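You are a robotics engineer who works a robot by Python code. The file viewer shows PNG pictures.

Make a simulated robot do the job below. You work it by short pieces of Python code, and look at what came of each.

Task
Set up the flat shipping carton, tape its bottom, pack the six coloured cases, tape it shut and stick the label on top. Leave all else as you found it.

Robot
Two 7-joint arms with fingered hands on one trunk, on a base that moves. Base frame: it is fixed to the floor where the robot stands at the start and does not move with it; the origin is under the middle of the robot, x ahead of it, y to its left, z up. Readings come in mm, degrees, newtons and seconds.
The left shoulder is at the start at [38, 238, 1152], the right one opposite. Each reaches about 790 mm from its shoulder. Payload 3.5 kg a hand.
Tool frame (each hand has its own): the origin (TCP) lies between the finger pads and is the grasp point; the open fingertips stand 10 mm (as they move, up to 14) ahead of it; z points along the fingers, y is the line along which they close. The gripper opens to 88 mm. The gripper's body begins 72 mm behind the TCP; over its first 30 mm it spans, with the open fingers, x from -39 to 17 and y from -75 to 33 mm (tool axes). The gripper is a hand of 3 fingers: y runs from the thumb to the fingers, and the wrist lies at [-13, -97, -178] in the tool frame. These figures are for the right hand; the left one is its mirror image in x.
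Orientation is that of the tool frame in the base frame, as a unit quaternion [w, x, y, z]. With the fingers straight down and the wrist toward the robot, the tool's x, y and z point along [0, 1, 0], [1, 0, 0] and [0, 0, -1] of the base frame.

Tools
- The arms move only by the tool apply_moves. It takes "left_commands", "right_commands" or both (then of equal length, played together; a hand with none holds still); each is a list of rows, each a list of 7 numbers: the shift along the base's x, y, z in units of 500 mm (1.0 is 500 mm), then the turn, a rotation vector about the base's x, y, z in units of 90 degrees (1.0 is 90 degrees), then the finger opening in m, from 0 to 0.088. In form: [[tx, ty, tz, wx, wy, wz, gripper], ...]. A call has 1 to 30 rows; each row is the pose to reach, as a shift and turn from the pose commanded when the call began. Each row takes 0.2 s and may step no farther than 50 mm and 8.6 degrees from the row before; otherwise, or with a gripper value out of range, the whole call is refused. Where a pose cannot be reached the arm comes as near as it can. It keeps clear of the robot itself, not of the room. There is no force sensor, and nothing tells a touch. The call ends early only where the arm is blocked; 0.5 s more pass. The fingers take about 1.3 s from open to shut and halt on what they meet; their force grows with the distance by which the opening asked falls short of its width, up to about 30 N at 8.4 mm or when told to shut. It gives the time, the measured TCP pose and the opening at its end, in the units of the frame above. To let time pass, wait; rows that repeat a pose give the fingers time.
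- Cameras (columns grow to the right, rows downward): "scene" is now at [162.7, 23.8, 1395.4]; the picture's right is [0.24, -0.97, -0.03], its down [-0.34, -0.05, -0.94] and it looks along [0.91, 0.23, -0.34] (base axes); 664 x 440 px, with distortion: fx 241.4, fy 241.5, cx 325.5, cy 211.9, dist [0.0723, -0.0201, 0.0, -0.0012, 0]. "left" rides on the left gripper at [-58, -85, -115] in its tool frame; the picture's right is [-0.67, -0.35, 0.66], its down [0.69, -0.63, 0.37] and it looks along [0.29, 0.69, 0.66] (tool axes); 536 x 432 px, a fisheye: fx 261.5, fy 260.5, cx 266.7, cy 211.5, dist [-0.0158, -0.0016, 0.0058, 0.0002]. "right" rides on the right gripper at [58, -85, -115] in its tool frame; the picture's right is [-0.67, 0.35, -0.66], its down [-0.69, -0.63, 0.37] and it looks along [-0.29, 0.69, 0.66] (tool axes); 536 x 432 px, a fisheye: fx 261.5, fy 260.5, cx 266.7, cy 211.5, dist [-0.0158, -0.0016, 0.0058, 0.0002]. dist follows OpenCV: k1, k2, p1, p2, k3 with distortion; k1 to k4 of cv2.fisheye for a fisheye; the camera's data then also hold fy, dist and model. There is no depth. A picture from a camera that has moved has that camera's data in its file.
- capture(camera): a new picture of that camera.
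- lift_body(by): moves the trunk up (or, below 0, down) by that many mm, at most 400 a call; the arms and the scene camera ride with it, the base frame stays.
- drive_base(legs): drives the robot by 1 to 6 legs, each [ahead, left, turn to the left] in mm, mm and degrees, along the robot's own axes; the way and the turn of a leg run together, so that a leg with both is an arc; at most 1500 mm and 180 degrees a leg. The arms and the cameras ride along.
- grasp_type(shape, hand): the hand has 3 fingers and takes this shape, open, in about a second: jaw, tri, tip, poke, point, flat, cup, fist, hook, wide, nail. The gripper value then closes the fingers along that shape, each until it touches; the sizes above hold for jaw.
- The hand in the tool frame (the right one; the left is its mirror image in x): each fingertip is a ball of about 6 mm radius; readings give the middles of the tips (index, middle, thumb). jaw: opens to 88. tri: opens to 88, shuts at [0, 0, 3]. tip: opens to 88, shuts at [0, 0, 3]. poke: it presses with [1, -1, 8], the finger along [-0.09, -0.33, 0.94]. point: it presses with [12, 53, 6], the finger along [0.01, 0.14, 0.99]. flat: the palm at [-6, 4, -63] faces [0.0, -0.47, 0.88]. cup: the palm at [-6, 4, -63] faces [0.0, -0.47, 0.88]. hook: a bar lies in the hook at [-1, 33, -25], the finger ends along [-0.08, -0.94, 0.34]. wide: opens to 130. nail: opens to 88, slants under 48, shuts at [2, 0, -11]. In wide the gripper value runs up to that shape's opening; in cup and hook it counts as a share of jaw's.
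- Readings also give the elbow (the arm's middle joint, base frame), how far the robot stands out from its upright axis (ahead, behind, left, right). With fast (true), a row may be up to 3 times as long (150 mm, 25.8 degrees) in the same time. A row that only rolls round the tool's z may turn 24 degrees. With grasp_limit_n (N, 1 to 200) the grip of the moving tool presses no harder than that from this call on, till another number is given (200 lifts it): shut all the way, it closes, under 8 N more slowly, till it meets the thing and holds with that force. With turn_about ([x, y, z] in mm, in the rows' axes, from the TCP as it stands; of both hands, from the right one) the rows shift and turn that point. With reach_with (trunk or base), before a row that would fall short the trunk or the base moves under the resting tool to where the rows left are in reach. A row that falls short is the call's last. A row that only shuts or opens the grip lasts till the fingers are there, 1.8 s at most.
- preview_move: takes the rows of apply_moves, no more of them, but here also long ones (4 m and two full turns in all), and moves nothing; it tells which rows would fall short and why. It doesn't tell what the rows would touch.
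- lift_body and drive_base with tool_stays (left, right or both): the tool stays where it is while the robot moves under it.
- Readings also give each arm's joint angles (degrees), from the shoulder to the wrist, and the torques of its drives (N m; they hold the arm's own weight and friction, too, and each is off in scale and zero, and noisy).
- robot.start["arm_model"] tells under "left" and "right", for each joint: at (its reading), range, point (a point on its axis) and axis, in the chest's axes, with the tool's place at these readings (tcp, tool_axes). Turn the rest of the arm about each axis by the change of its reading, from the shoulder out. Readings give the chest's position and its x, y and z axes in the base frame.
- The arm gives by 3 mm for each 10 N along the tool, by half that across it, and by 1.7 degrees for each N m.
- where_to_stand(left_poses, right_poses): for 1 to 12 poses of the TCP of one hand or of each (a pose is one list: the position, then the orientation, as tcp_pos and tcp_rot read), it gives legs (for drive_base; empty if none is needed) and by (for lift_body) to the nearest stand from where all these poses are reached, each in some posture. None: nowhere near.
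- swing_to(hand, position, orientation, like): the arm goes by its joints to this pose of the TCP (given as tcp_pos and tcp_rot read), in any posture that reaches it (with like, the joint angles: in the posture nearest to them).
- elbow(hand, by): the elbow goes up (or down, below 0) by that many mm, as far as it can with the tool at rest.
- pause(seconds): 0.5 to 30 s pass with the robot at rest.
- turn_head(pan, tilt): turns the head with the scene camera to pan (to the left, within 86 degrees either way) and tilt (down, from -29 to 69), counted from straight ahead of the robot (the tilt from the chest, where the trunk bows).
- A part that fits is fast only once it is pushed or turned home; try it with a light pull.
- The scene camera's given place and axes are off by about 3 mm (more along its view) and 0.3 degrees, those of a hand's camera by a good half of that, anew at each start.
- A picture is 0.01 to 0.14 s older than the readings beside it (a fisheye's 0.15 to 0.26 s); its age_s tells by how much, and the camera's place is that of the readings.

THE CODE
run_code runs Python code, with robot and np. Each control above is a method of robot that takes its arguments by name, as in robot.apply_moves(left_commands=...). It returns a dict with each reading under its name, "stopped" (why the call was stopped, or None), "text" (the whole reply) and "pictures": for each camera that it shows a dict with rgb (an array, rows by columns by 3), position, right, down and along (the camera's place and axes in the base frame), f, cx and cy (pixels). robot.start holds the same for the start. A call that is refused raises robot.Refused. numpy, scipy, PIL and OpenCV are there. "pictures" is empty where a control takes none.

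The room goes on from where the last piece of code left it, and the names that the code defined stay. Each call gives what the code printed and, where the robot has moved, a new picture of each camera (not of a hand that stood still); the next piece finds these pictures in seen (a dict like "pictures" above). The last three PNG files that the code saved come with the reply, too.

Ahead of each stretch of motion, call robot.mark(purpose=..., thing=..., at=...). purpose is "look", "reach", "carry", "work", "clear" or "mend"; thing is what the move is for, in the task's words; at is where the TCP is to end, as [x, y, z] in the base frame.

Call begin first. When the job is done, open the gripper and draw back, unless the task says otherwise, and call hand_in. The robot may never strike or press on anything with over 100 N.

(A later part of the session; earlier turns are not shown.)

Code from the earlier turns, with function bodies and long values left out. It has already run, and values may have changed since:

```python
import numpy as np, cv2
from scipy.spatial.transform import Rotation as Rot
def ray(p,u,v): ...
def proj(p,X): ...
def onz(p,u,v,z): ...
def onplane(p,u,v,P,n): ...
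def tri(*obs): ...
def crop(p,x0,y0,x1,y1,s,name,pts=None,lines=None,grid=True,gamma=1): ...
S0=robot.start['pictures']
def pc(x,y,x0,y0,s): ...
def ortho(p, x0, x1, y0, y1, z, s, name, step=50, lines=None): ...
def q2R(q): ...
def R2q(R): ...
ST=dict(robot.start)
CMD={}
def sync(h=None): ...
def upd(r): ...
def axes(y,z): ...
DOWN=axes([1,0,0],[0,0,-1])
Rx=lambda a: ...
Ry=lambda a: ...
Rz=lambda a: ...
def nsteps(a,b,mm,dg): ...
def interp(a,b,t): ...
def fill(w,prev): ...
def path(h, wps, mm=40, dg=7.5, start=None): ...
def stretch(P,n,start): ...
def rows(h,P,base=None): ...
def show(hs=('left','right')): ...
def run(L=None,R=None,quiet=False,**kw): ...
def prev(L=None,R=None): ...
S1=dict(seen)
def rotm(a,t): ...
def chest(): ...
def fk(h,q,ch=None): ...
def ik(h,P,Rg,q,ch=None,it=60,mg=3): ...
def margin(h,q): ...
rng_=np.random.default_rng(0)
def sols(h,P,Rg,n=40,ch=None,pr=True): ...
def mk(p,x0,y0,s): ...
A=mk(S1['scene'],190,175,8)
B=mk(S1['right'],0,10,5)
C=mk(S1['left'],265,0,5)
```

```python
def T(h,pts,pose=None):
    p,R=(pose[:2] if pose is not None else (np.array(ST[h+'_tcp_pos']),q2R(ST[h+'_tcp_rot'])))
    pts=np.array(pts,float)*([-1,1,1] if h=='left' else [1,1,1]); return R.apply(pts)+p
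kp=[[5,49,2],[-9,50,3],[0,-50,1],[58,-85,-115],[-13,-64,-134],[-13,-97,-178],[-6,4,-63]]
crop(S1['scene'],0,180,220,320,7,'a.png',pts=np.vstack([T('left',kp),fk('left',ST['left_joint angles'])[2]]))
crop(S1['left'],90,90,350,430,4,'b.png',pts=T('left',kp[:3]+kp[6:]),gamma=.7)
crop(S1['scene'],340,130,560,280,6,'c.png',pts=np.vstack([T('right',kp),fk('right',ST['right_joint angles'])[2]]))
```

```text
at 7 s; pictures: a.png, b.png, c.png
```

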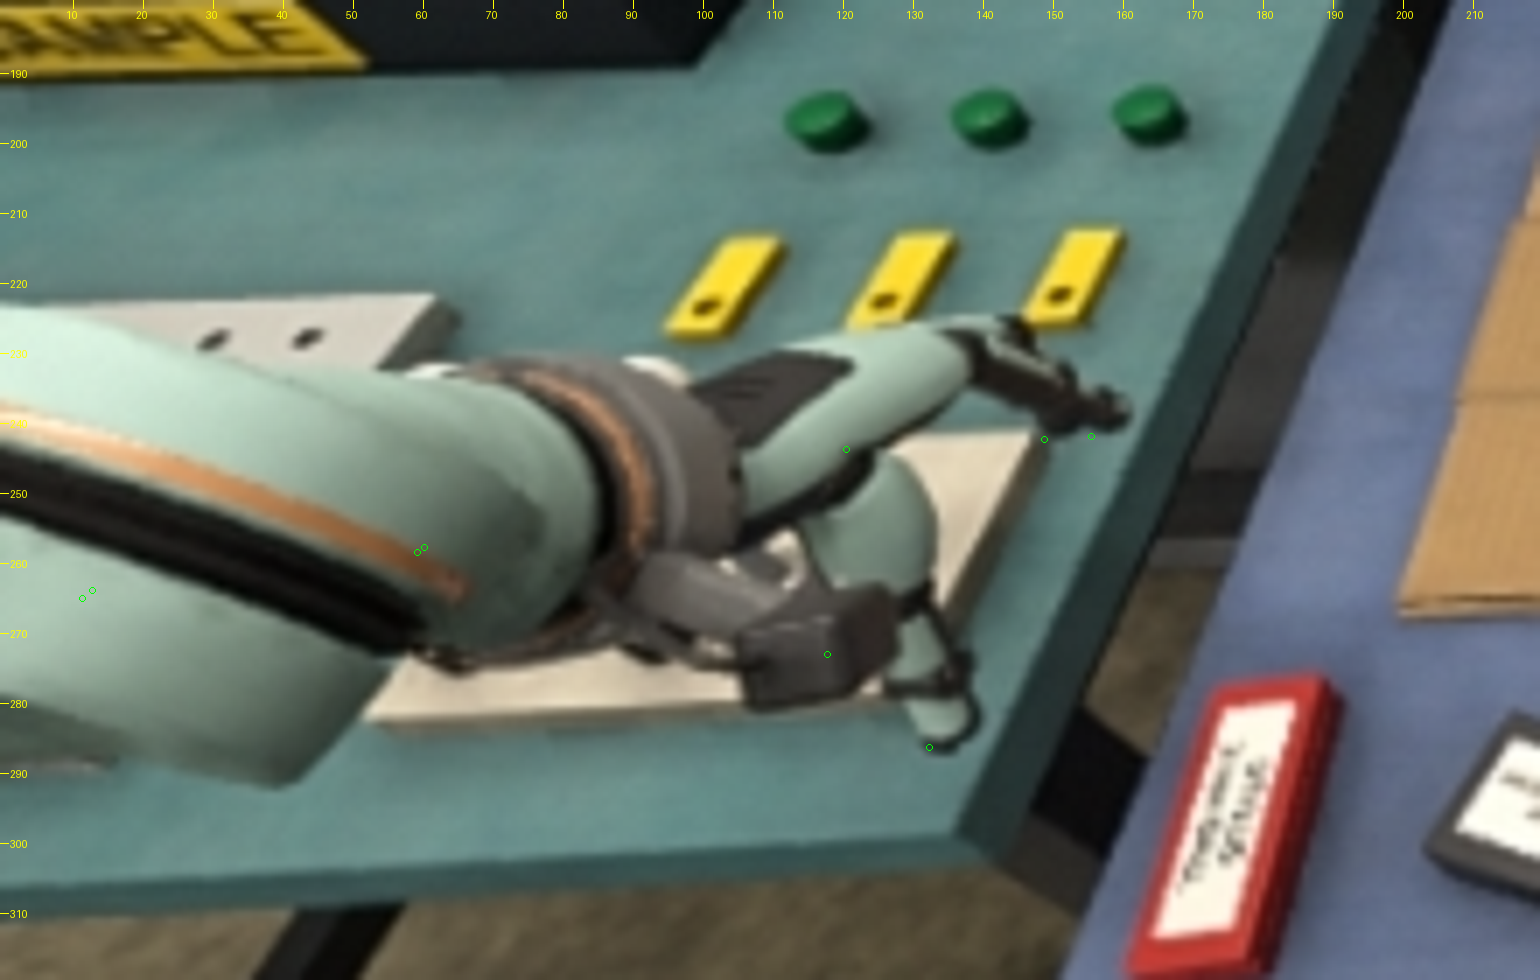

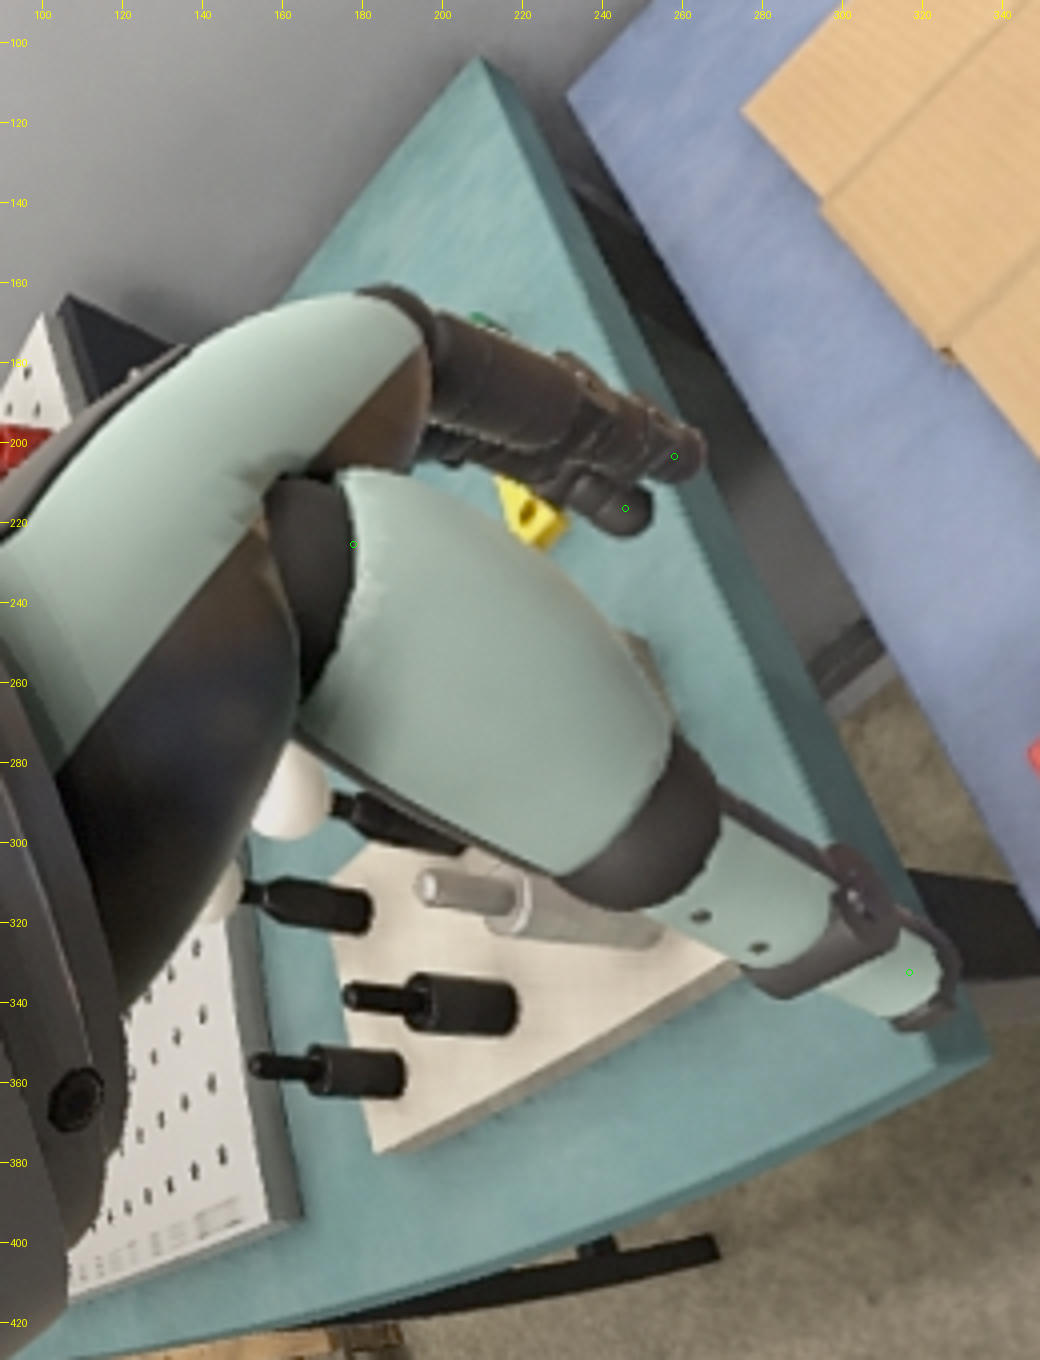

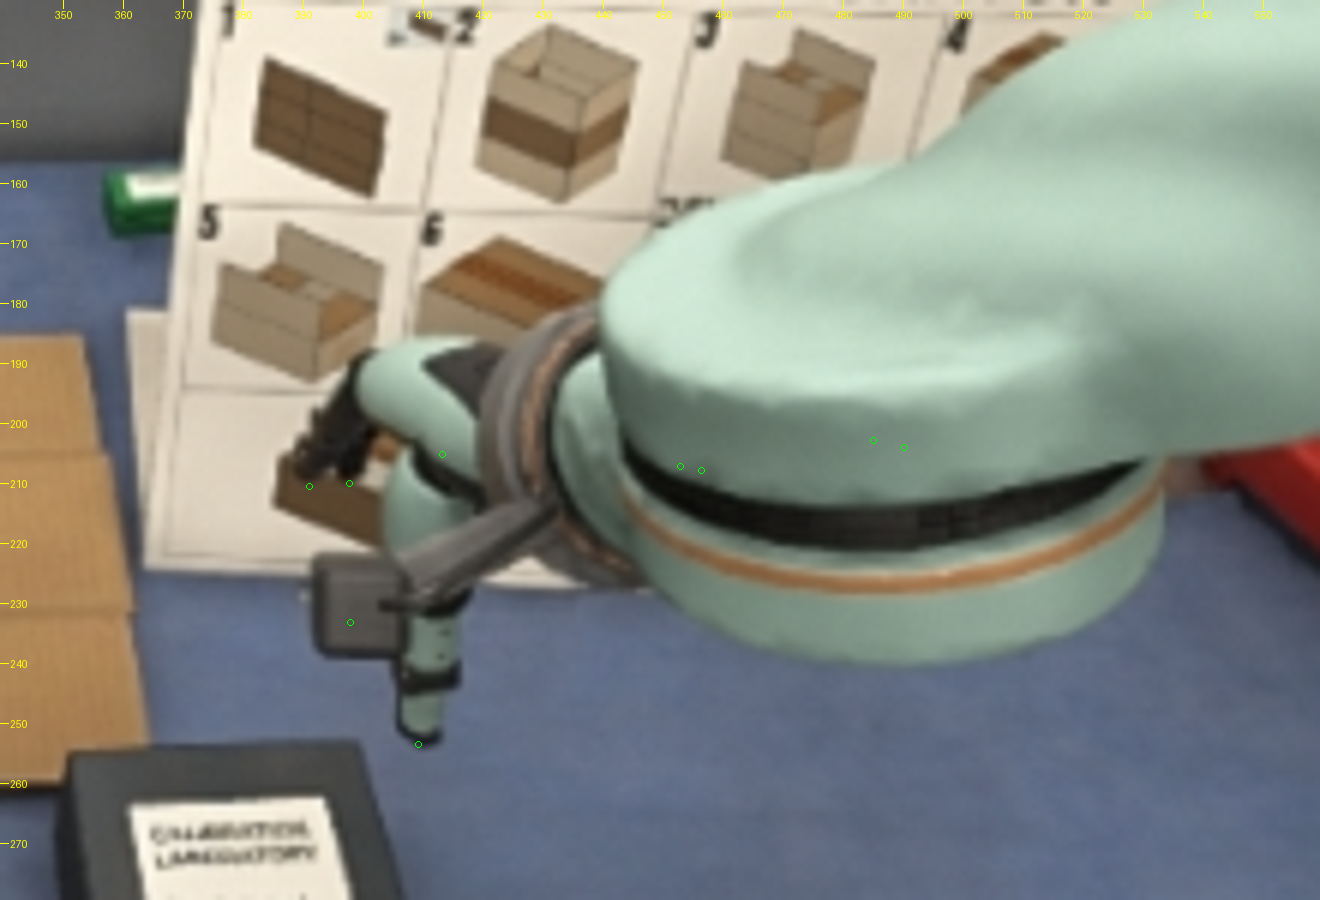

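```python
from scipy.optimize import least_squares
for S in (S0,S1):
    for k in S: S[k]['cam']=k
ST1=dict(ST)
A0=mk(S0['scene'],210,225,7);B0=mk(S0['right'],80,0,6);C0=mk(S0['left'],160,0,6)
A=mk(S1['scene'],190,175,8);B=mk(S1['right'],0,10,5);C=mk(S1['left'],265,0,5)
A2=mk(S1['scene'],135,240,5);B2=mk(S1['right'],0,150,5);C2=mk(S1['left'],320,160,5)
A3=mk(S1['scene'],0,180,7);C3=mk(S1['left'],90,90,4);A4=mk(S1['scene'],340,130,6);B4=mk(S1['right'],200,80,4);A5=mk(S1['scene'],350,105,6)
PT=dict(
 bluelatch=[A0(655,637),B0(537,346),C0(634,658)],
 yellatch=[A0(848,166),B0(1038,213),C0(336,426),B(989,325),C(387,140)],
 labFL=[A0(955,637),B0(865,538),C0(916,197),A2(1176,382),B2(294,915)],
 labFR=[A0(1135,670),B0(1030,712),C0(1090,45),A2(1366,373),B2(621,1170)],
 labBL=[A0(996,466),B0(1027,465),C0(748,172),A2(1132,121),B2(643,490)],
 labBR=[A0(1153,486),B0(1163,608),C0(900,36),A2(1295,114),B2(913,738)],
 dispBL=[A2(1081,76),B2(652,345),A0(965,435),B0(1010,420)],
 dispBR=[A2(1325,67),B2(1032,705),A0(1201,465)],
 farL=[A(273,123),B(607,68),C(49,587),A0(531,187),C0(105,768)],
 creaseFarL=[A(208,292),B(440,102),C(148,710)],
 creaseNearL=[A(141,498),B(245,156),C(299,886)],
 nearL=[A(79,724),C(510,1131)],
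 slotFarIn=[A(684,265),B(667,336),C(546,306)],
 slotNearIn=[A(656,477),B(452,425),C(793,418)],
 slotNearOutR=[A(638,704),B(223,548),C(1084,572)],
 slotFarOutR=[A(708,97),B(836,283),C(387,243)],
 farR=[A(1310,87),B(1238,713),A0(1114,241),B0(1229,465),C0(617,184)],
 creaseFarR=[A(1346,244),B(1133,830)],
 creaseNearR=[A(1383,458),B(966,1012)],
 tabFL=[A2(49,483),C2(350,1180),A0(66,593)],
 redL1=[A2(199,204),C2(178,607)],redL2=[A2(251,200),C2(274,527)],redL3=[A2(208,366),C2(516,847)],redL4=[A2(149,371),C2(406,931)],
 blk1=[A2(405,226),C2(662,312)],blk2=[A2(519,263),C2(943,171)],blk3=[A2(480,334),C2(1022,337)],blk4=[A2(363,297),C2(724,482)],
 blu1=[A2(755,260),B2(48,111)],blu2=[A2(855,256),B2(143,241)],blu3=[A2(857,340),B2(38,343)],
 cardBL=[A5(84,717),B(1031,979),B4(26,503),A0(1113,397)],
 cardTL=[A5(146,70),B4(636,43),(S0['scene'],*pc(155,99,360,200,9)),(S0['right'],*pc(676,62,250,30,7))],
 cardBR=[B4(566,1099),(S0['scene'],*pc(1166,962,360,200,9))],
 grnFR=[A3(955,833),C3(935,1064)],
 plateFR=[A3(900,700),C3(727,962)][1:],
 yhole=[A3(1059,295),C3(527,513)],
)
PT={k:v for k,v in PT.items() if len(v)>1}
ftL=np.array(ST['left_fingertips']);ftR=np.array(ST['right_fingertips'])
WL=q2R(ST['left_tcp_rot']).apply(ftL)+ST['left_tcp_pos'];WR=q2R(ST['right_tcp_rot']).apply(ftR)+ST['right_tcp_pos']
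KN=[(WL[0],A3(1110,411)),(WL[1],A3(1062,414)),(WL[2],A3(946,720)),(WR[0],A4(308,464)),(WR[1],A4(349,463)),(WR[2],A4(420,724)),(WL[0],C3(679,455)),(WL[1],C3(625,509)),(WR[0],B4(293,480)),(WR[1],B4(344,532))]
def adj(p,x):
    M=np.stack([p['right'],p['down'],p['along']],1); q=dict(p)
    q['position']=p['position']+M@x[:3]; M2=M@Rot.from_rotvec(np.radians(x[3:6])).as_matrix()
    q['right'],q['down'],q['along']=M2.T; return q
def bundle(PT,KN,pr=True):
    ims=[]; 
    for o in [o for v in PT.values() for o in v]+[o for _,o in KN]:
        if not any(o[0] is i for i in ims): ims.append(o[0])
    cams=['scene','left','right']; names=list(PT); n=len(ims)
    idx=lambda p:[k for k,i in enumerate(ims) if i is p][0]
    X0=np.array([tri(*PT[k])[0] for k in names])
    ob=[[] for _ in ims]
    for j,k in enumerate(names):
        for o in PT[k]: ob[idx(o[0])].append((j,o[1],o[2],.5))
    for j,(X,o) in enumerate(KN): ob[idx(o[0])].append((len(names)+j,o[1],o[2],.8))
    ob=[np.array(o) for o in ob]; KX=np.array([X for X,_ in KN]).reshape(-1,3)
    sg=np.array([[3,3,5,.3,.3,.3],[1.7,1.7,2.8,.2,.2,.2],[1.7,1.7,2.8,.2,.2,.2]]); si=np.array([.8,.8,.8,.1,.1,.1])
    def res(x):
        c=x[:18].reshape(3,6); e=x[18:18+6*n].reshape(n,6); X=np.vstack([x[18+6*n:].reshape(-1,3),KX]); out=[(c/sg).ravel(),(e/si).ravel()]
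        for i,p in enumerate(ims):
            q=adj(p,c[cams.index(p['cam'])]+e[i]); o=ob[i]; out.append(((proj(q,X[o[:,0].astype(int)])-o[:,1:3])/o[:,3:]).ravel())
        return np.concatenate(out)
    s=least_squares(res,np.r_[np.zeros(18+6*n),X0.ravel()],loss='soft_l1',f_scale=2.,max_nfev=30)
    c=s.x[:18].reshape(3,6); X=s.x[18+6*n:].reshape(-1,3)
    if pr:
        print(np.array2string(c,precision=2)); print(np.array2string(s.x[18:18+6*n].reshape(n,6),precision=2)); print('rms',np.sqrt(np.mean(s.fun[18+6*n:]**2)))
    return dict(zip(cams,c)),dict(zip(names,X))
CAL,W=bundle(PT,KN)
for k,v in W.items(): print(k,v)
```

```text
[[ 0.38  4.71 -2.55 -0.12 -0.21  0.08]
 [-0.58 -0.12 -0.1   0.01  0.09 -0.15]
 [ 0.88  1.54  0.91 -0.02  0.   -0.02]]
[[-0.09  0.    0.01 -0.   -0.01  0.  ]
 [ 0.28  0.15  0.17 -0.02  0.03  0.03]
 [-0.08  0.   -0.18 -0.01 -0.01 -0.04]
 [-0.09  0.16 -0.09  0.02 -0.03 -0.04]
 [-0.05 -0.03  0.17  0.01  0.03  0.01]
 [ 0.12  0.26 -0.08 -0.01 -0.01  0.01]]
rms 0.4162483648998683
bluelatch [776.  276.2 777.7]
yellatch [1243.3  285.8  780.2]
labFL [743.8 122.8 835.8]
labFR [742.3  46.1 836.2]
labBL [858.5 120.5 837.1]
labBR [855.9  43.9 838.7]
dispBL [885.4 140.4 833.4]
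dispBR [881.9  23.1 834.7]
farL [1194.5  515.5  770.1]
creaseFarL [1104.9  521.9  768.7]
creaseNearL [1011.3  524.9  768.8]
nearL [923.2 525.2 766.1]
slotFarIn [1099.4  342.7  775.9]
slotNearIn [1000.3  346.1  774.7]
slotNearOutR [910.7 346.5 775.3]
slotFarOutR [1190.8  337.   776.4]
farR [1181.3   84.1  777.1]
creaseFarR [1085.8   84.6  784.3]
creaseNearR [990.9  85.6 774.3]
tabFL [767.  599.1 758.9]
redL1 [878.  564.4 782.3]
redL2 [878.1 541.2 782. ]
redL3 [803.8 539.3 776.4]
redL4 [803.  562.  779.2]
blk1 [855.7 464.2 787.2]
blk2 [834.1 408.9 786.3]
blk3 [804.6 420.7 785.8]
blk4 [826.7 475.9 785.9]
blu1 [822.2 298.3 791.8]
blu2 [822.1 252.7 792.1]
blu3 [786.1 253.3 788.7]
cardBL [1024.8   75.3  764.8]
cardTL [1172.5   56.7 1026.1]
cardBR [ 970.1 -340.6  766.9]
grnFR [829.4 613.7 810.5]
yhole [1024.9  645.8  830.4]
at 7 s; pictures: none, as the robot has not moved
```

```python
def cal(p,cam):
    if p.get('caled'): return p
    q=adj(p,CAL[cam]); q['raw']=p; p['cam']=cam; q['cam']=cam; q['caled']=True; return q
def snap(): return {k:cal(v,k) for k,v in seen.items()}
c0={k:cal(v,k) for k,v in S0.items()}; c1={k:cal(v,k) for k,v in S1.items()}
print('ball1',tri((c0['scene'],218.5,251),(c1['left'],162,287),(c1['scene'],93,234)))
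print('ball2',tri((c0['scene'],208,249.5),(c1['left'],140,310),(c1['scene'],62,235)))
print('peg',tri((c0['scene'],221.5,260),(c1['left'],197,311)))
print('grn far corner',tri((c0['scene'],283.5,227),(c1['left'],209.5,103),(c1['scene'],206,145.5)))
print('grn near corner',tri((c0['scene'],224,285),(c1['left'],323,355.5),(c1['scene'],136,298.5)))
TZ=759.5
# hand model (right hand, tool frame): spheres
def handpts(g):
    w=g*1000/2+6.3
    caps=[([5,w,2],[9,0.45*w+30,-30],6.5,8),([9,0.45*w+30,-30],[11,30,-68],8,10),([-9,w,3],[-11,0.45*w+30,-30],6.5,8),([-11,0.45*w+30,-30],[-12,30,-68],8,10),
      ([0,-w,2],[0,-0.55*w-17,-45],6.5,11),([0,-0.55*w-17,-45],[-3,-32,-85],11,20),([-8,15,-75],[-12,-40,-110],24,32),([-13,-55,-122],[-13,-64,-134],44,44),
      ([58,-85,-115],[62,-92,-124],20,20),([58,-90,-122],[20,-80,-150],10,10),([-13,-64,-134],[-13,-97,-178],44,52)]
    P=[];r=[];tag=[]
    for k,(a,b,r0,r1) in enumerate(caps):
        for t in np.linspace(0,1,5): P.append(np.array(a)*(1-t)+np.array(b)*t); r.append(r0*(1-t)+r1*t); tag.append(['index','index','mid','mid','thumb','thumb','palm','ring','cam','cam','wrist'][k])
    return np.array(P),np.array(r),tag
def box(c,hs,R=None): return (np.array(c,float),np.array(hs,float),(R or Rot.identity()).as_matrix())
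cu=W['cardTL']-W['cardBL']; cv_=W['cardBR']-W['cardBL']; 
OB=dict(table=box([1068,0,TZ-20],[305,598,20]),green=box([1110,1215,795],[280,600,20]),pegs=box([915,790,870],[70,110,60]),greenbits=box([1080,720,825],[90,90,12]),
 disp=box([815,82,797],[72,60,42]),card=box(W['cardBL']+cu/2+cv_/2,[3,np.linalg.norm(cu)/2,np.linalg.norm(cv_)/2],axes(cu,cv_)),
 red=box([842,552,770],[52,18,12]),black=box([830,442,773],[30,38,14],Rz(-21)),blue=box([803,276,775],[28,28,16]),yellow=box([1270,286,776],[28,55,16]),wall=box([1450,0,1000],[50,2000,1000]))
def sdf(b,P):
    d=np.abs((P-b[0])@b[2])-b[1]; return np.linalg.norm(np.maximum(d,0),axis=1)+np.minimum(d.max(1),0)
def body(h,pose,q=None,ch=None):
    P,r,tag=handpts(pose[2]); P=T(h,P,pose)
    if q is not None:
        pts=fk(h,q,ch)[2]; F=np.linspace(pts[5],pts[3],8); U=np.linspace(pts[3],pts[1],5)
        P=np.vstack([P,F,U]); r=np.r_[r,np.full(8,56.),np.full(5,58.)]; tag=tag+['fore']*8+['upper']*5
    return P,r,tag
def clear(h,pose,q=None,ch=None,obs=None):
    P,r,tag=body(h,pose,q,ch); out={}
    for n,b in (obs or OB).items():
        d=sdf(b,P)-r; i=d.argmin(); out[n]=(d[i],tag[i])
    return out
def simq(h,P,q=None,ch=None):
    q=np.array(ST[h+'_joint angles'] if q is None else q,float); Q=[];E=[]
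    for p in P:
        q,e=ik(h,p[0],p[1],q,ch); Q.append(q);E.append(e)
    return np.array(Q),np.array(E)
def check(h,P,q=None,ch=None,obs=None,lim=30,Q=None):
    if Q is None:
        Q,E=simq(h,P,q,ch); print(h,'n',len(P),'ik err',round(E.max(),3),'@',E.argmax(),'margin',round(min(margin(h,x) for x in Q)),'qend',np.round(Q[-1]))
    best={}
    for i,(p,x) in enumerate(zip(P,Q)):
        for n,(d,t) in clear(h,p,x,ch,obs).items():
            if n not in best or d<best[n][0]: best[n]=(d,t,i)
    print('  clear:',{n:(int(round(v[0])),v[1],v[2]) for n,v in best.items() if v[0]<lim})
    return Q
def tipat(h,P,R,local,g): # TCP pose that puts a (right-hand tool frame) point at P
    l=np.array(local,float)*([-1,1,1] if h=='left' else [1,1,1]); return [np.array(P,float)-R.apply(l),R,g]
def ori(yaw,pitch=0,roll=0): # pitch>0: fingers tilt toward tool +y side (forward); roll about heading axis
    return Rz(yaw)*Rx(roll)*Ry(-pitch)*DOWN
RR=ori(50,15); RL=ori(-30,-8)
pR=tipat('right',[1000,76,TZ+7],RR,[0,-49.5,1],.088); pL=tipat('left',[1030,533,TZ+7],RL,[5.4,48.7,2.1],.088)
for h,p in(('right',pR),('left',pL)):
    print(h,p[0],T(h,[[5,49,2],[-9,50,3],[0,-50,1]],p)); ss=sols(h,p[0],p[1],60); print({k:(round(v[0]),v[1]) for k,v in clear(h,p).items() if v[0]<60})
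```

```text
ball1 (array([953.5, 712.1, 883.9]), [0.5, 1.6, 1.7])
ball2 (array([951.5, 764. , 888.5]), [0.3, 1.8, 0.6])
peg (array([892.8, 656.9, 885.2]), [0.6, 3.0])
grn far corner (array([1360.7,  589.3,  826.4]), [0.8, 1.3, 1.0])
grn near corner (array([827.8, 609.9, 817.1]), [0.1, 0.9, 0.7])
right [1030.6  112.4  780.3] [[1057.5  152.3  791. ]
 [1069.   144.2  790.3]
 [ 999.7   75.6  766.4]]
[ 33.   1.  11.  81.  63. -85. -28.] m 24 elbow [667.   2. 881.]
[  35.   25.  -19.   82. -139.   62.  130.] m 25 elbow [ 682. -104.  909.]
[ 38.  34. -31.  82.  78. -51. -13.] m 57 elbow [ 697. -137.  936.]
[  45.   42.  -47.   82. -118.   38.  150.] m 22 elbow [ 717. -163.  975.]
[  57.   49.  -67.   83. -107.   23.  162.] m 10 elbow [ 744. -176. 1027.]
[ 98. -18. 138.  82.  -3. -91. -97.] m 5 elbow [ 780.  157. 1094.]
[  76.   51.  -99.   83. -106.    2. -169.] m 3 elbow [ 782. -160. 1099.]
[100. -16. 142.  82. 121.  89.  28.] m 5 elbow [ 785.  153. 1103.]
[  78.   51. -102.   83. -161.    0. -112.] m 3 elbow [ 785. -157. 1104.]
[  78.   51. -102.   83.   18.   -0.   70.] m 45 elbow [ 785. -157. 1104.]
[  78.   51. -102.   83.  -31.   -0.  120.] m 45 elbow [ 785. -157. 1105.]
[  80.   51. -106.   83.  -78.   -2.  169.] m 3 elbow [ 789. -153. 1111.]
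[  84.   50. -112.   83.   95.    7.   -4.] m 35 elbow [ 796. -143. 1124.]
[ 101.   37. -144.   82.  -67.  -31. -160.] m 3 elbow [ 825.  -71. 1177.]
{'table': (-1, 'thumb'), 'disp': (21, 'cam'), 'card': (16, 'thumb')}
left [991.2 561.6 775.4] [[1030.5  533.2  766.6]
 [1038.2  544.9  765.4]
 [ 948.2  586.5  781.3]]
[  33.   13.   22.   83.   59. -108.   -7.] m 36 elbow [668. 535. 892.]
[ 41.  -0.  42.  84. 148. 115.  85.] m 16 elbow [694. 466. 901.]
[  54.   -9.   66.   84.   25. -113.  -37.] m 14 elbow [728. 412. 937.]
[ 57. -11.  70.  84. 128. 112.  66.] m 12 elbow [735. 403. 947.]
[  34.   50.  -24.   83. -139.   74.  147.] m 25 elbow [658. 679. 977.]
[  67.  -13.   86.   84.    9. -107.  -52.] m 10 elbow [757. 384. 980.]
[ 39.  57. -36.  83.  85. -64.   9.] m 61 elbow [ 666.  696. 1010.]
[ 79. -11. 105.  84. 113.  99.  53.] m 12 elbow [ 782.  374. 1027.]
[  51.   66.  -60.   84. -115.   49.  164.] m 8 elbow [ 686.  709. 1065.]
[ 55.  67. -68.  84.  93. -44.  10.] m 60 elbow [ 693.  709. 1080.]
[101.   4. 144.  83. 100.  73.  44.] m 3 elbow [ 822.  407. 1135.]
[  78.   69. -103.   84.  103.  -26.    5.] m 44 elbow [ 727.  693. 1142.]
[  94.   62. -131.   84.  -51.   10.  155.] m 16 elbow [ 758.  659. 1185.]
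[ 100.   58. -142.   83.    7.    7.  105.] m 5 elbow [ 773.  637. 1200.]
[ 101.   57. -144.   83. -157.   -8.  -82.] m 3 elbow [ 775.  633. 1202.]
{'table': (-1, 'mid'), 'green': (22, 'thumb'), 'pegs': (28, 'wrist'), 'greenbits': (37, 'ring'), 'red': (50, 'thumb')}
at 7 s; pictures: none, as the robot has not moved
```

```python
OB['pegs']=box([920,770,860],[45,122,38])
def swingsim(h,pose,like,q0=None,ch=None,obs=None,lim=60):
    q0=np.array(ST[h+'_joint angles'] if q0 is None else q0); q1,e=ik(h,pose[0],pose[1],like,ch)
    Q=np.linspace(q0,q1,25); P=[]
    for q in Q:
        p,R,_,_=fk(h,q,ch); P.append([p,Rot.from_matrix(R),pose[2]])
    X=np.array([p[0] for p in P]); u=(X[-1]-X[0]); t=np.clip((X-X[0])@u/(u@u),0,1); dev=np.linalg.norm(X-X[0]-t[:,None]*u,axis=1)
    print(h,'q1',np.round(q1),'e',round(e,3),'dev',dev.max().round(),'sink',(min(X[0,2],X[-1,2])-X[:,2].min()).round(),'bbox',X.min(0).round(),X.max(0).round())
    check(h,P,Q=Q,ch=ch,obs=obs,lim=lim); return q1
RR=ori(50,15); RL=ori(-20,-8)
pR=tipat('right',[1000,76,TZ+7],RR,[0,-49.5,1],.088); pL=tipat('left',[1030,533,TZ+7],RL,[5.4,48.7,2.1],.088)
print({k:(round(v[0]),v[1]) for k,v in clear('left',pL).items() if v[0]<60})
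for d in ([-60,0,140],[-100,20,200],[-40,40,120],[-120,60,140]):
    swingsim('right',[pR[0]+d,RR,.088],[38,40,-31,100,78,-61,0])
for d in ([-20,-30,140],[-60,-60,180],[-20,-40,100]):
    swingsim('left',[pL[0]+d,RL,.088],[39,57,-36,100,85,-74,9])
```

```text
{'table': (-1, 'mid'), 'green': (37, 'thumb'), 'pegs': (24, 'ring'), 'greenbits': (45, 'palm'), 'red': (39, 'thumb')}
right q1 [ 40.  47. -27. 112.  80. -68.  18.] e 0.001 dev 303.0 sink 0.0 bbox [750.  62. 921.] [1013.  342. 1119.]
  clear: {}
right q1 [ 45.  51. -26. 124.  82. -77.  35.] e 0.001 dev 286.0 sink 21.0 bbox [730.  62. 960.] [ 969.  339. 1144.]
  clear: {}
right q1 [ 43.  40. -31. 105.  74. -68.  18.] e 0.0 dev 307.0 sink 0.0 bbox [758.  62. 900.] [1026.  360. 1112.]
  clear: {}
right q1 [ 39.  42. -32. 124.  68. -77.  36.] e 0.0 dev 284.0 sink 0.0 bbox [713.  62. 920.] [ 942.  351. 1107.]
  clear: {'disp': (60, 'thumb', 24)}
left q1 [ 45.  67. -32. 106.  91. -84.  45.] e 0.0 dev 164.0 sink 0.0 bbox [873. 524. 896.] [967. 719. 959.]
  clear: {'pegs': (11, 'thumb', 18), 'greenbits': (60, 'mid', 20)}
left q1 [ 48.  72. -32. 118.  95. -90.  58.] e 0.0 dev 134.0 sink 0.0 bbox [873. 494. 896.] [927. 683. 961.]
  clear: {'pegs': (31, 'mid', 2)}
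left q1 [ 42.  63. -33. 105.  84. -81.  45.] e 0.0 dev 165.0 sink 3.0 bbox [873. 514. 873.] [967. 726. 949.]
  clear: {'green': (48, 'mid', 21), 'pegs': (-10, 'thumb', 18), 'greenbits': (26, 'mid', 20)}
at 7 s; pictures: none, as the robot has not moved
```

```python
def swingscore(h,q0,q1,ch=None,obs=None):
    Q=np.linspace(q0,q1,13); P=[]
    for q in Q:
        p,R,_,_=fk(h,q,ch); P.append([p,Rot.from_matrix(R),.088])
    X=np.array([p[0] for p in P]); u=(X[-1]-X[0]); t=np.clip((X-X[0])@u/(u@u+1e-9),0,1); dev=np.linalg.norm(X-X[0]-t[:,None]*u,axis=1).max()
    cl=min(min(v[0] for v in clear(h,p,q,ch,obs).values()) for p,q in zip(P[1:],Q[1:]))
    return dev,min(X[0,2],X[-1,2])-X[:,2].min(),cl
res=[]
q0=np.array(ST['right_joint angles'])
for k in range(150):
    P=np.array([rng_.uniform(900,1030),rng_.uniform(80,260),rng_.uniform(880,1050)]); R=ori(rng_.uniform(20,70),rng_.uniform(0,30))
    like=np.array([38,40,-31,100,78,-61,0])+rng_.uniform(0,1)*np.array([50,20,-80,0,0,50,0])+rng_.uniform(0,1)*np.array([0,0,0,0,-90,0,90])
    q1,e=ik('right',P,R,like)
    if e<.004: res.append((swingscore('right',q0,q1),P,R,q1))
res.sort(key=lambda r:r[0][0])
for r in res[:12]: print(np.array(r[0]),r[1],(r[2]*DOWN.inv()).as_euler('ZYX',degrees=True),np.round(r[3]),fk('right',r[3])[2][3])
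res=[]
q0=np.array(ST['left_joint angles'])
for k in range(80):
    P=np.array([rng_.uniform(880,1000),rng_.uniform(430,560),rng_.uniform(900,1020)]); R=ori(rng_.uniform(-30,0),rng_.uniform(-10,10))
    like=np.array([39,57,-36,110,85,-74,30])+rng_.uniform(-.2,.7)*np.array([40,12,-67,0,18,38,0])
    q1,e=ik('left',P,R,like)
    if e<.004: res.append((swingscore('left',q0,q1),P,R,q1))
res.sort(key=lambda r:-r[0][2])
for r in res[:8]: print(np.array(r[0]),r[1],(r[2]*DOWN.inv()).as_euler('ZYX',degrees=True),np.round(r[3]),fk('left',r[3])[2][3])
```

```text
[25.3 19.7 87.2] [ 954.8  112.3 1029.8] [ 66.7 -19.3   0. ] [ 136.   65. -144.  111.   37.   25.   56.] [ 719.8 -158.1 1342.5]
[34.3 21.1 83.3] [ 956.9  121.4 1000.7] [ 62.6 -13.6   0. ] [ 132.   63. -140.  111.   34.   14.   68.] [ 735.4 -148.4 1332.8]
[37.6 17.7 70.9] [1007.3   87.9  970.7] [ 55.2 -14.   -0. ] [ 127.   58. -144.  102.   52.   19.   51.] [ 756.4 -134.8 1315.8]
[45.2  0.  47. ] [973.3 134.2 902.9] [67.1 -5.8  0. ] [ 123.   45. -144.   99.   49.   20.   49.] [ 792.9  -80.1 1293.6]
[62.5  0.  67.6] [960.5 208.2 910.5] [52.6 -4.  -0. ] [ 116.   45. -123.  106.   54.  -15.   73.] [ 803.6  -78.  1269.8]
[70.8  0.  45.2] [952.9 135.3 882.8] [ 65.3 -16.9   0. ] [  97.   63. -114.  107.   33.    5.   53.] [ 769.6 -182.5 1202.5]
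[72.3 17.  91.4] [ 954.6  239.2 1020.2] [ 58.4 -10.9   0. ] [ 129.   50. -121.  109.   88.  -10.   40.] [ 771.5  -85.5 1328.7]
[72.3  0.  49.3] [988.9 195.8 882.4] [ 60.8 -18.6   0. ] [  93.   53. -106.   99.   29.   -4.   66.] [ 797.5 -143.8 1175.6]
[78.4  3.2 73. ] [969.1 242.  960.4] [ 65.7 -18.    0. ] [ 110.   51. -112.  104.   73.   -3.   33.] [ 799.3 -110.5 1249.7]
[84.5  0.  63.3] [1019.1  184.1  941. ] [ 57.8 -29.4   0. ] [ 87.  59. -93. 100.   5.  -1.  85.] [ 777.5 -177.  1162.7]
[86.5  0.  84.2] [991.2 234.4 937.3] [38.  -0.3  0. ] [ 114.   41. -111.   98.   79.  -36.   70.] [ 812.5  -59.5 1257.9]
[89.8  0.  59.1] [947.5 238.3 884.8] [ 63.7 -13.7   0. ] [  93.   49. -100.  105.   54.  -17.   48.] [ 806.7 -125.6 1170. ]
[115.3   0.   41. ] [ 931.8  490.5 1010.1] [-29.3  -9.4   0. ] [ 35.  73. -12. 124.  92. -76.  41.] [ 626.6  745.4 1080.2]
[91.7  0.  39.5] [882.2 550.1 986.3] [-19.2  -0.1   0. ] [ 19.  80.  -0. 128.  97. -83.  49.] [ 573.2  764.5 1096.5]
[124.    0.   37.9] [943.  504.4 994.5] [-9.6 -7.2  0. ] [ 39.  72. -19. 126.  80. -88.  69.] [ 640.5  739.6 1080.3]
[108.8   0.   37.6] [ 909.5  454.9 1001.2] [-18.6  -0.2   0. ] [ 64.  83. -48. 130.  89. -78.  71.] [ 662.7  737.4 1166.7]
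[111.3   0.   37.4] [ 882.5  525.2 1015.4] [-3.2  9.2  0. ] [ 61.  92. -42. 128. 105. -88.  78.] [ 621.3  752.3 1194.4]
[111.5   0.   37.1] [ 950.6  536.2 1018. ] [-3.9 -9.5  0. ] [ 80.  96. -71. 127.  74. -59.  78.] [ 617.2  748.2 1223.8]
[86.3  0.  36.4] [886.4 535.3 970.3] [-2.2 -3.2  0. ] [ 41.  95. -36. 136.  76. -70.  83.] [ 589.3  763.1 1181.2]
[84.2  0.  35.9] [916.6 559.3 983.1] [-12.3  -6.    0. ] [ 49. 101. -46. 127.  79. -49.  58.] [ 579.2  761.1 1208.6]
at 7 s; pictures: none, as the robot has not moved
```

```python
for P in ([990,170,890],[980,140,880],[990,200,900]):
  for like in ([80,55,-92,100,50,-20,55],[65,55,-75,100,60,-35,40],[55,52,-60,100,65,-45,30]):
    q1=swingsim('right',[np.array(P,float),RR,.088],like); print('   elbow',fk('right',q1)[2][3])
q1L=swingsim('left',[np.array([940,505,990.]),RL,.088],[35,73,-12,124,92,-76,41])
```

```text
right q1 [ 85.  58. -92. 105.  51. -24.  54.] e 0.0 dev 130.0 sink 0.0 bbox [817.  62. 890.] [990. 237. 987.]
  clear: {}
   elbow [ 779.6 -173.9 1151.6]
right q1 [ 70.  56. -73. 105.  63. -35.  38.] e 0.0 dev 177.0 sink 0.0 bbox [802.  62. 890.] [ 998.  276. 1006.]
  clear: {}
   elbow [ 764.3 -185.2 1097.1]
right q1 [ 59.  52. -58. 105.  68. -45.  30.] e 0.0 dev 219.0 sink 0.0 bbox [789.  62. 890.] [1007.  308. 1036.]
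  clear: {}
   elbow [ 749.4 -182.9 1048.8]
right q1 [ 82.  63. -92. 108.  48. -21.  53.] e 0.0 dev 131.0 sink 0.0 bbox [813.  62. 880.] [980. 221. 987.]
  clear: {}
   elbow [ 763.2 -195.5 1150.2]
right q1 [ 68.  61. -74. 108.  62. -31.  35.] e 0.001 dev 176.0 sink 0.0 bbox [798.  62. 880.] [988. 259. 997.]
  clear: {}
   elbow [ 746.8 -206.7 1100.3]
right q1 [ 56.  57. -57. 107.  69. -42.  27.] e 0.0 dev 217.0 sink 0.0 bbox [786.  62. 880.] [ 999.  292. 1027.]
  clear: {}
   elbow [ 730.7 -205.7 1052.4]
right q1 [ 86.  54. -90. 105.  52. -28.  57.] e 0.001 dev 130.0 sink 0.0 bbox [816.  62. 900.] [990. 257. 987.]
  clear: {}
   elbow [ 791.2 -155.6 1149.5]
right q1 [ 72.  52. -72. 104.  62. -40.  43.] e 0.001 dev 176.0 sink 0.0 bbox [801.  62. 900.] [ 998.  294. 1014.]
  clear: {}
   elbow [ 777.3 -165.6 1093.2]
right q1 [ 62.  48. -58. 104.  66. -50.  35.] e 0.0 dev 216.0 sink 0.0 bbox [788.  62. 900.] [1006.  323. 1044.]
  clear: {}
   elbow [ 763.2 -162.  1045.6]
left q1 [ 52.  73. -30. 115. 102. -94.  56.] e 0.0 dev 149.0 sink 0.0 bbox [873. 505. 896.] [940. 690. 990.]
  clear: {'pegs': (32, 'mid', 2)}
at 7 s; pictures: none, as the robot has not moved
```

```python
def swing(h,pose,like):
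    r=upd(robot.swing_to(hand=h,position=[float(x) for x in pose[0]],orientation=[float(x) for x in R2q(pose[1])],like=[float(x) for x in like]))
    if r['stopped']: print(r['text']); sync(h)
    else: CMD[h]=[np.array(pose[0],float),pose[1],CMD[h][2]]
    show([h]); return r
tR=[np.array([985,135,890.]),RR,.088]; qR=swingsim('right',tR,[78,61,-86,108,53,-25,48])
tL=[np.array([935,495,1005.]),ori(-25,0),.088]; qL=swingsim('left',tL,[35,73,-12,124,92,-76,41])
robot.mark(purpose='reach',thing='flat shipping carton',at=[float(x) for x in tR[0]])
r=swing('right',tR,qR)
robot.mark(purpose='reach',thing='flat shipping carton',at=[float(x) for x in tL[0]])
r=swing('left',tL,qL)
```

```text
right q1 [ 81.  64. -89. 107.  57. -22.  44.] e 0.0 dev 141.0 sink 0.0 bbox [811.  62. 890.] [986. 226. 987.]
  clear: {}
left q1 [ 45.  74. -22. 120.  98. -86.  50.] e 0.0 dev 133.0 sink 0.0 bbox [873. 495. 896.] [ 935.  669. 1005.]
  clear: {'pegs': (37, 'mid', 2)}
right pos [984.2 135.2 890.4] err [-0.8  0.2  0.4] [-0.1  0.1  0. ] w 87.7 q [ 80.3  64.6 -87.8 108.7  57.7 -23.   43.6] elbow [ 755.  -203.3 1147.3]
base [455.0, 233.8, 0.7] chest [469.9, 234.3, 1145.6] t 10.9
left pos [ 934.9  494.7 1004.7] err [-0.1 -0.3 -0.3] [ 0.   0.2 -0. ] w 88.2 q [ 46.7  75.9 -23.8 120.7  98.2 -85.   50.6] elbow [ 651.2  743.1 1110.4]
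base [455.0, 233.8, 0.7] chest [471.2, 233.4, 1147.1] t 14.2
at 14 s; pictures: scene, right, left
```

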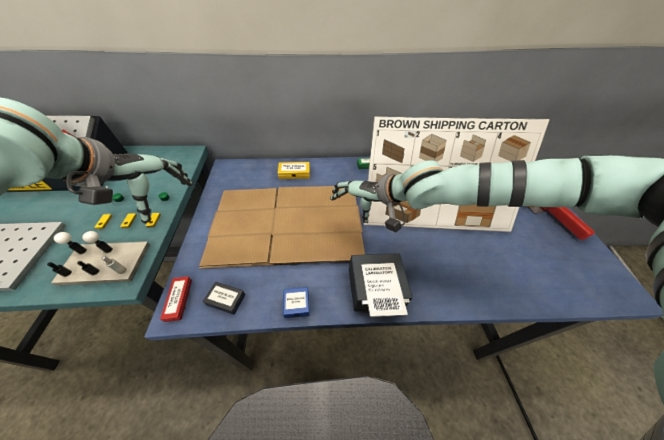

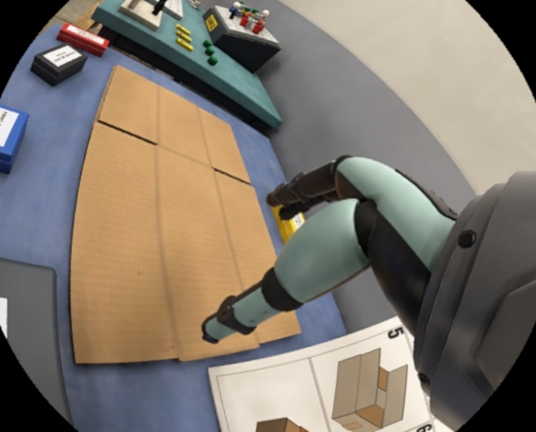

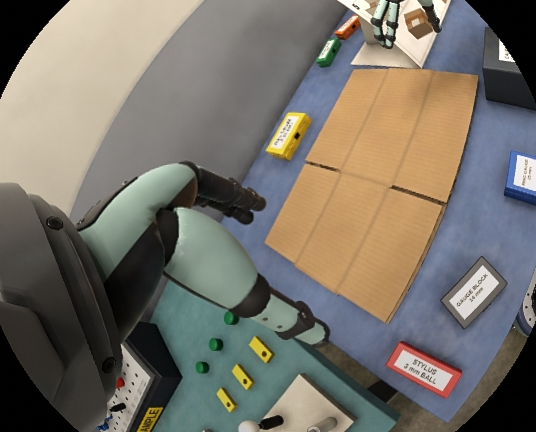

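```python
S2=dict(seen); c2=snap(); ST2=dict(ST)
crop(c2['right'],50,250,350,432,5,'a.png',pts=[W[k] for k in('creaseNearR','creaseFarR','farR','cardBL','dispBL')])
crop(c2['left'],290,0,500,120,7,'b.png',pts=[W[k] for k in('creaseNearR','creaseFarR','farR','cardBL','dispBL')])
crop(c2['left'],250,100,536,432,4,'c.png',pts=list(W.values()))
```

```text
at 14 s; pictures: a.png, b.png, c.png
```

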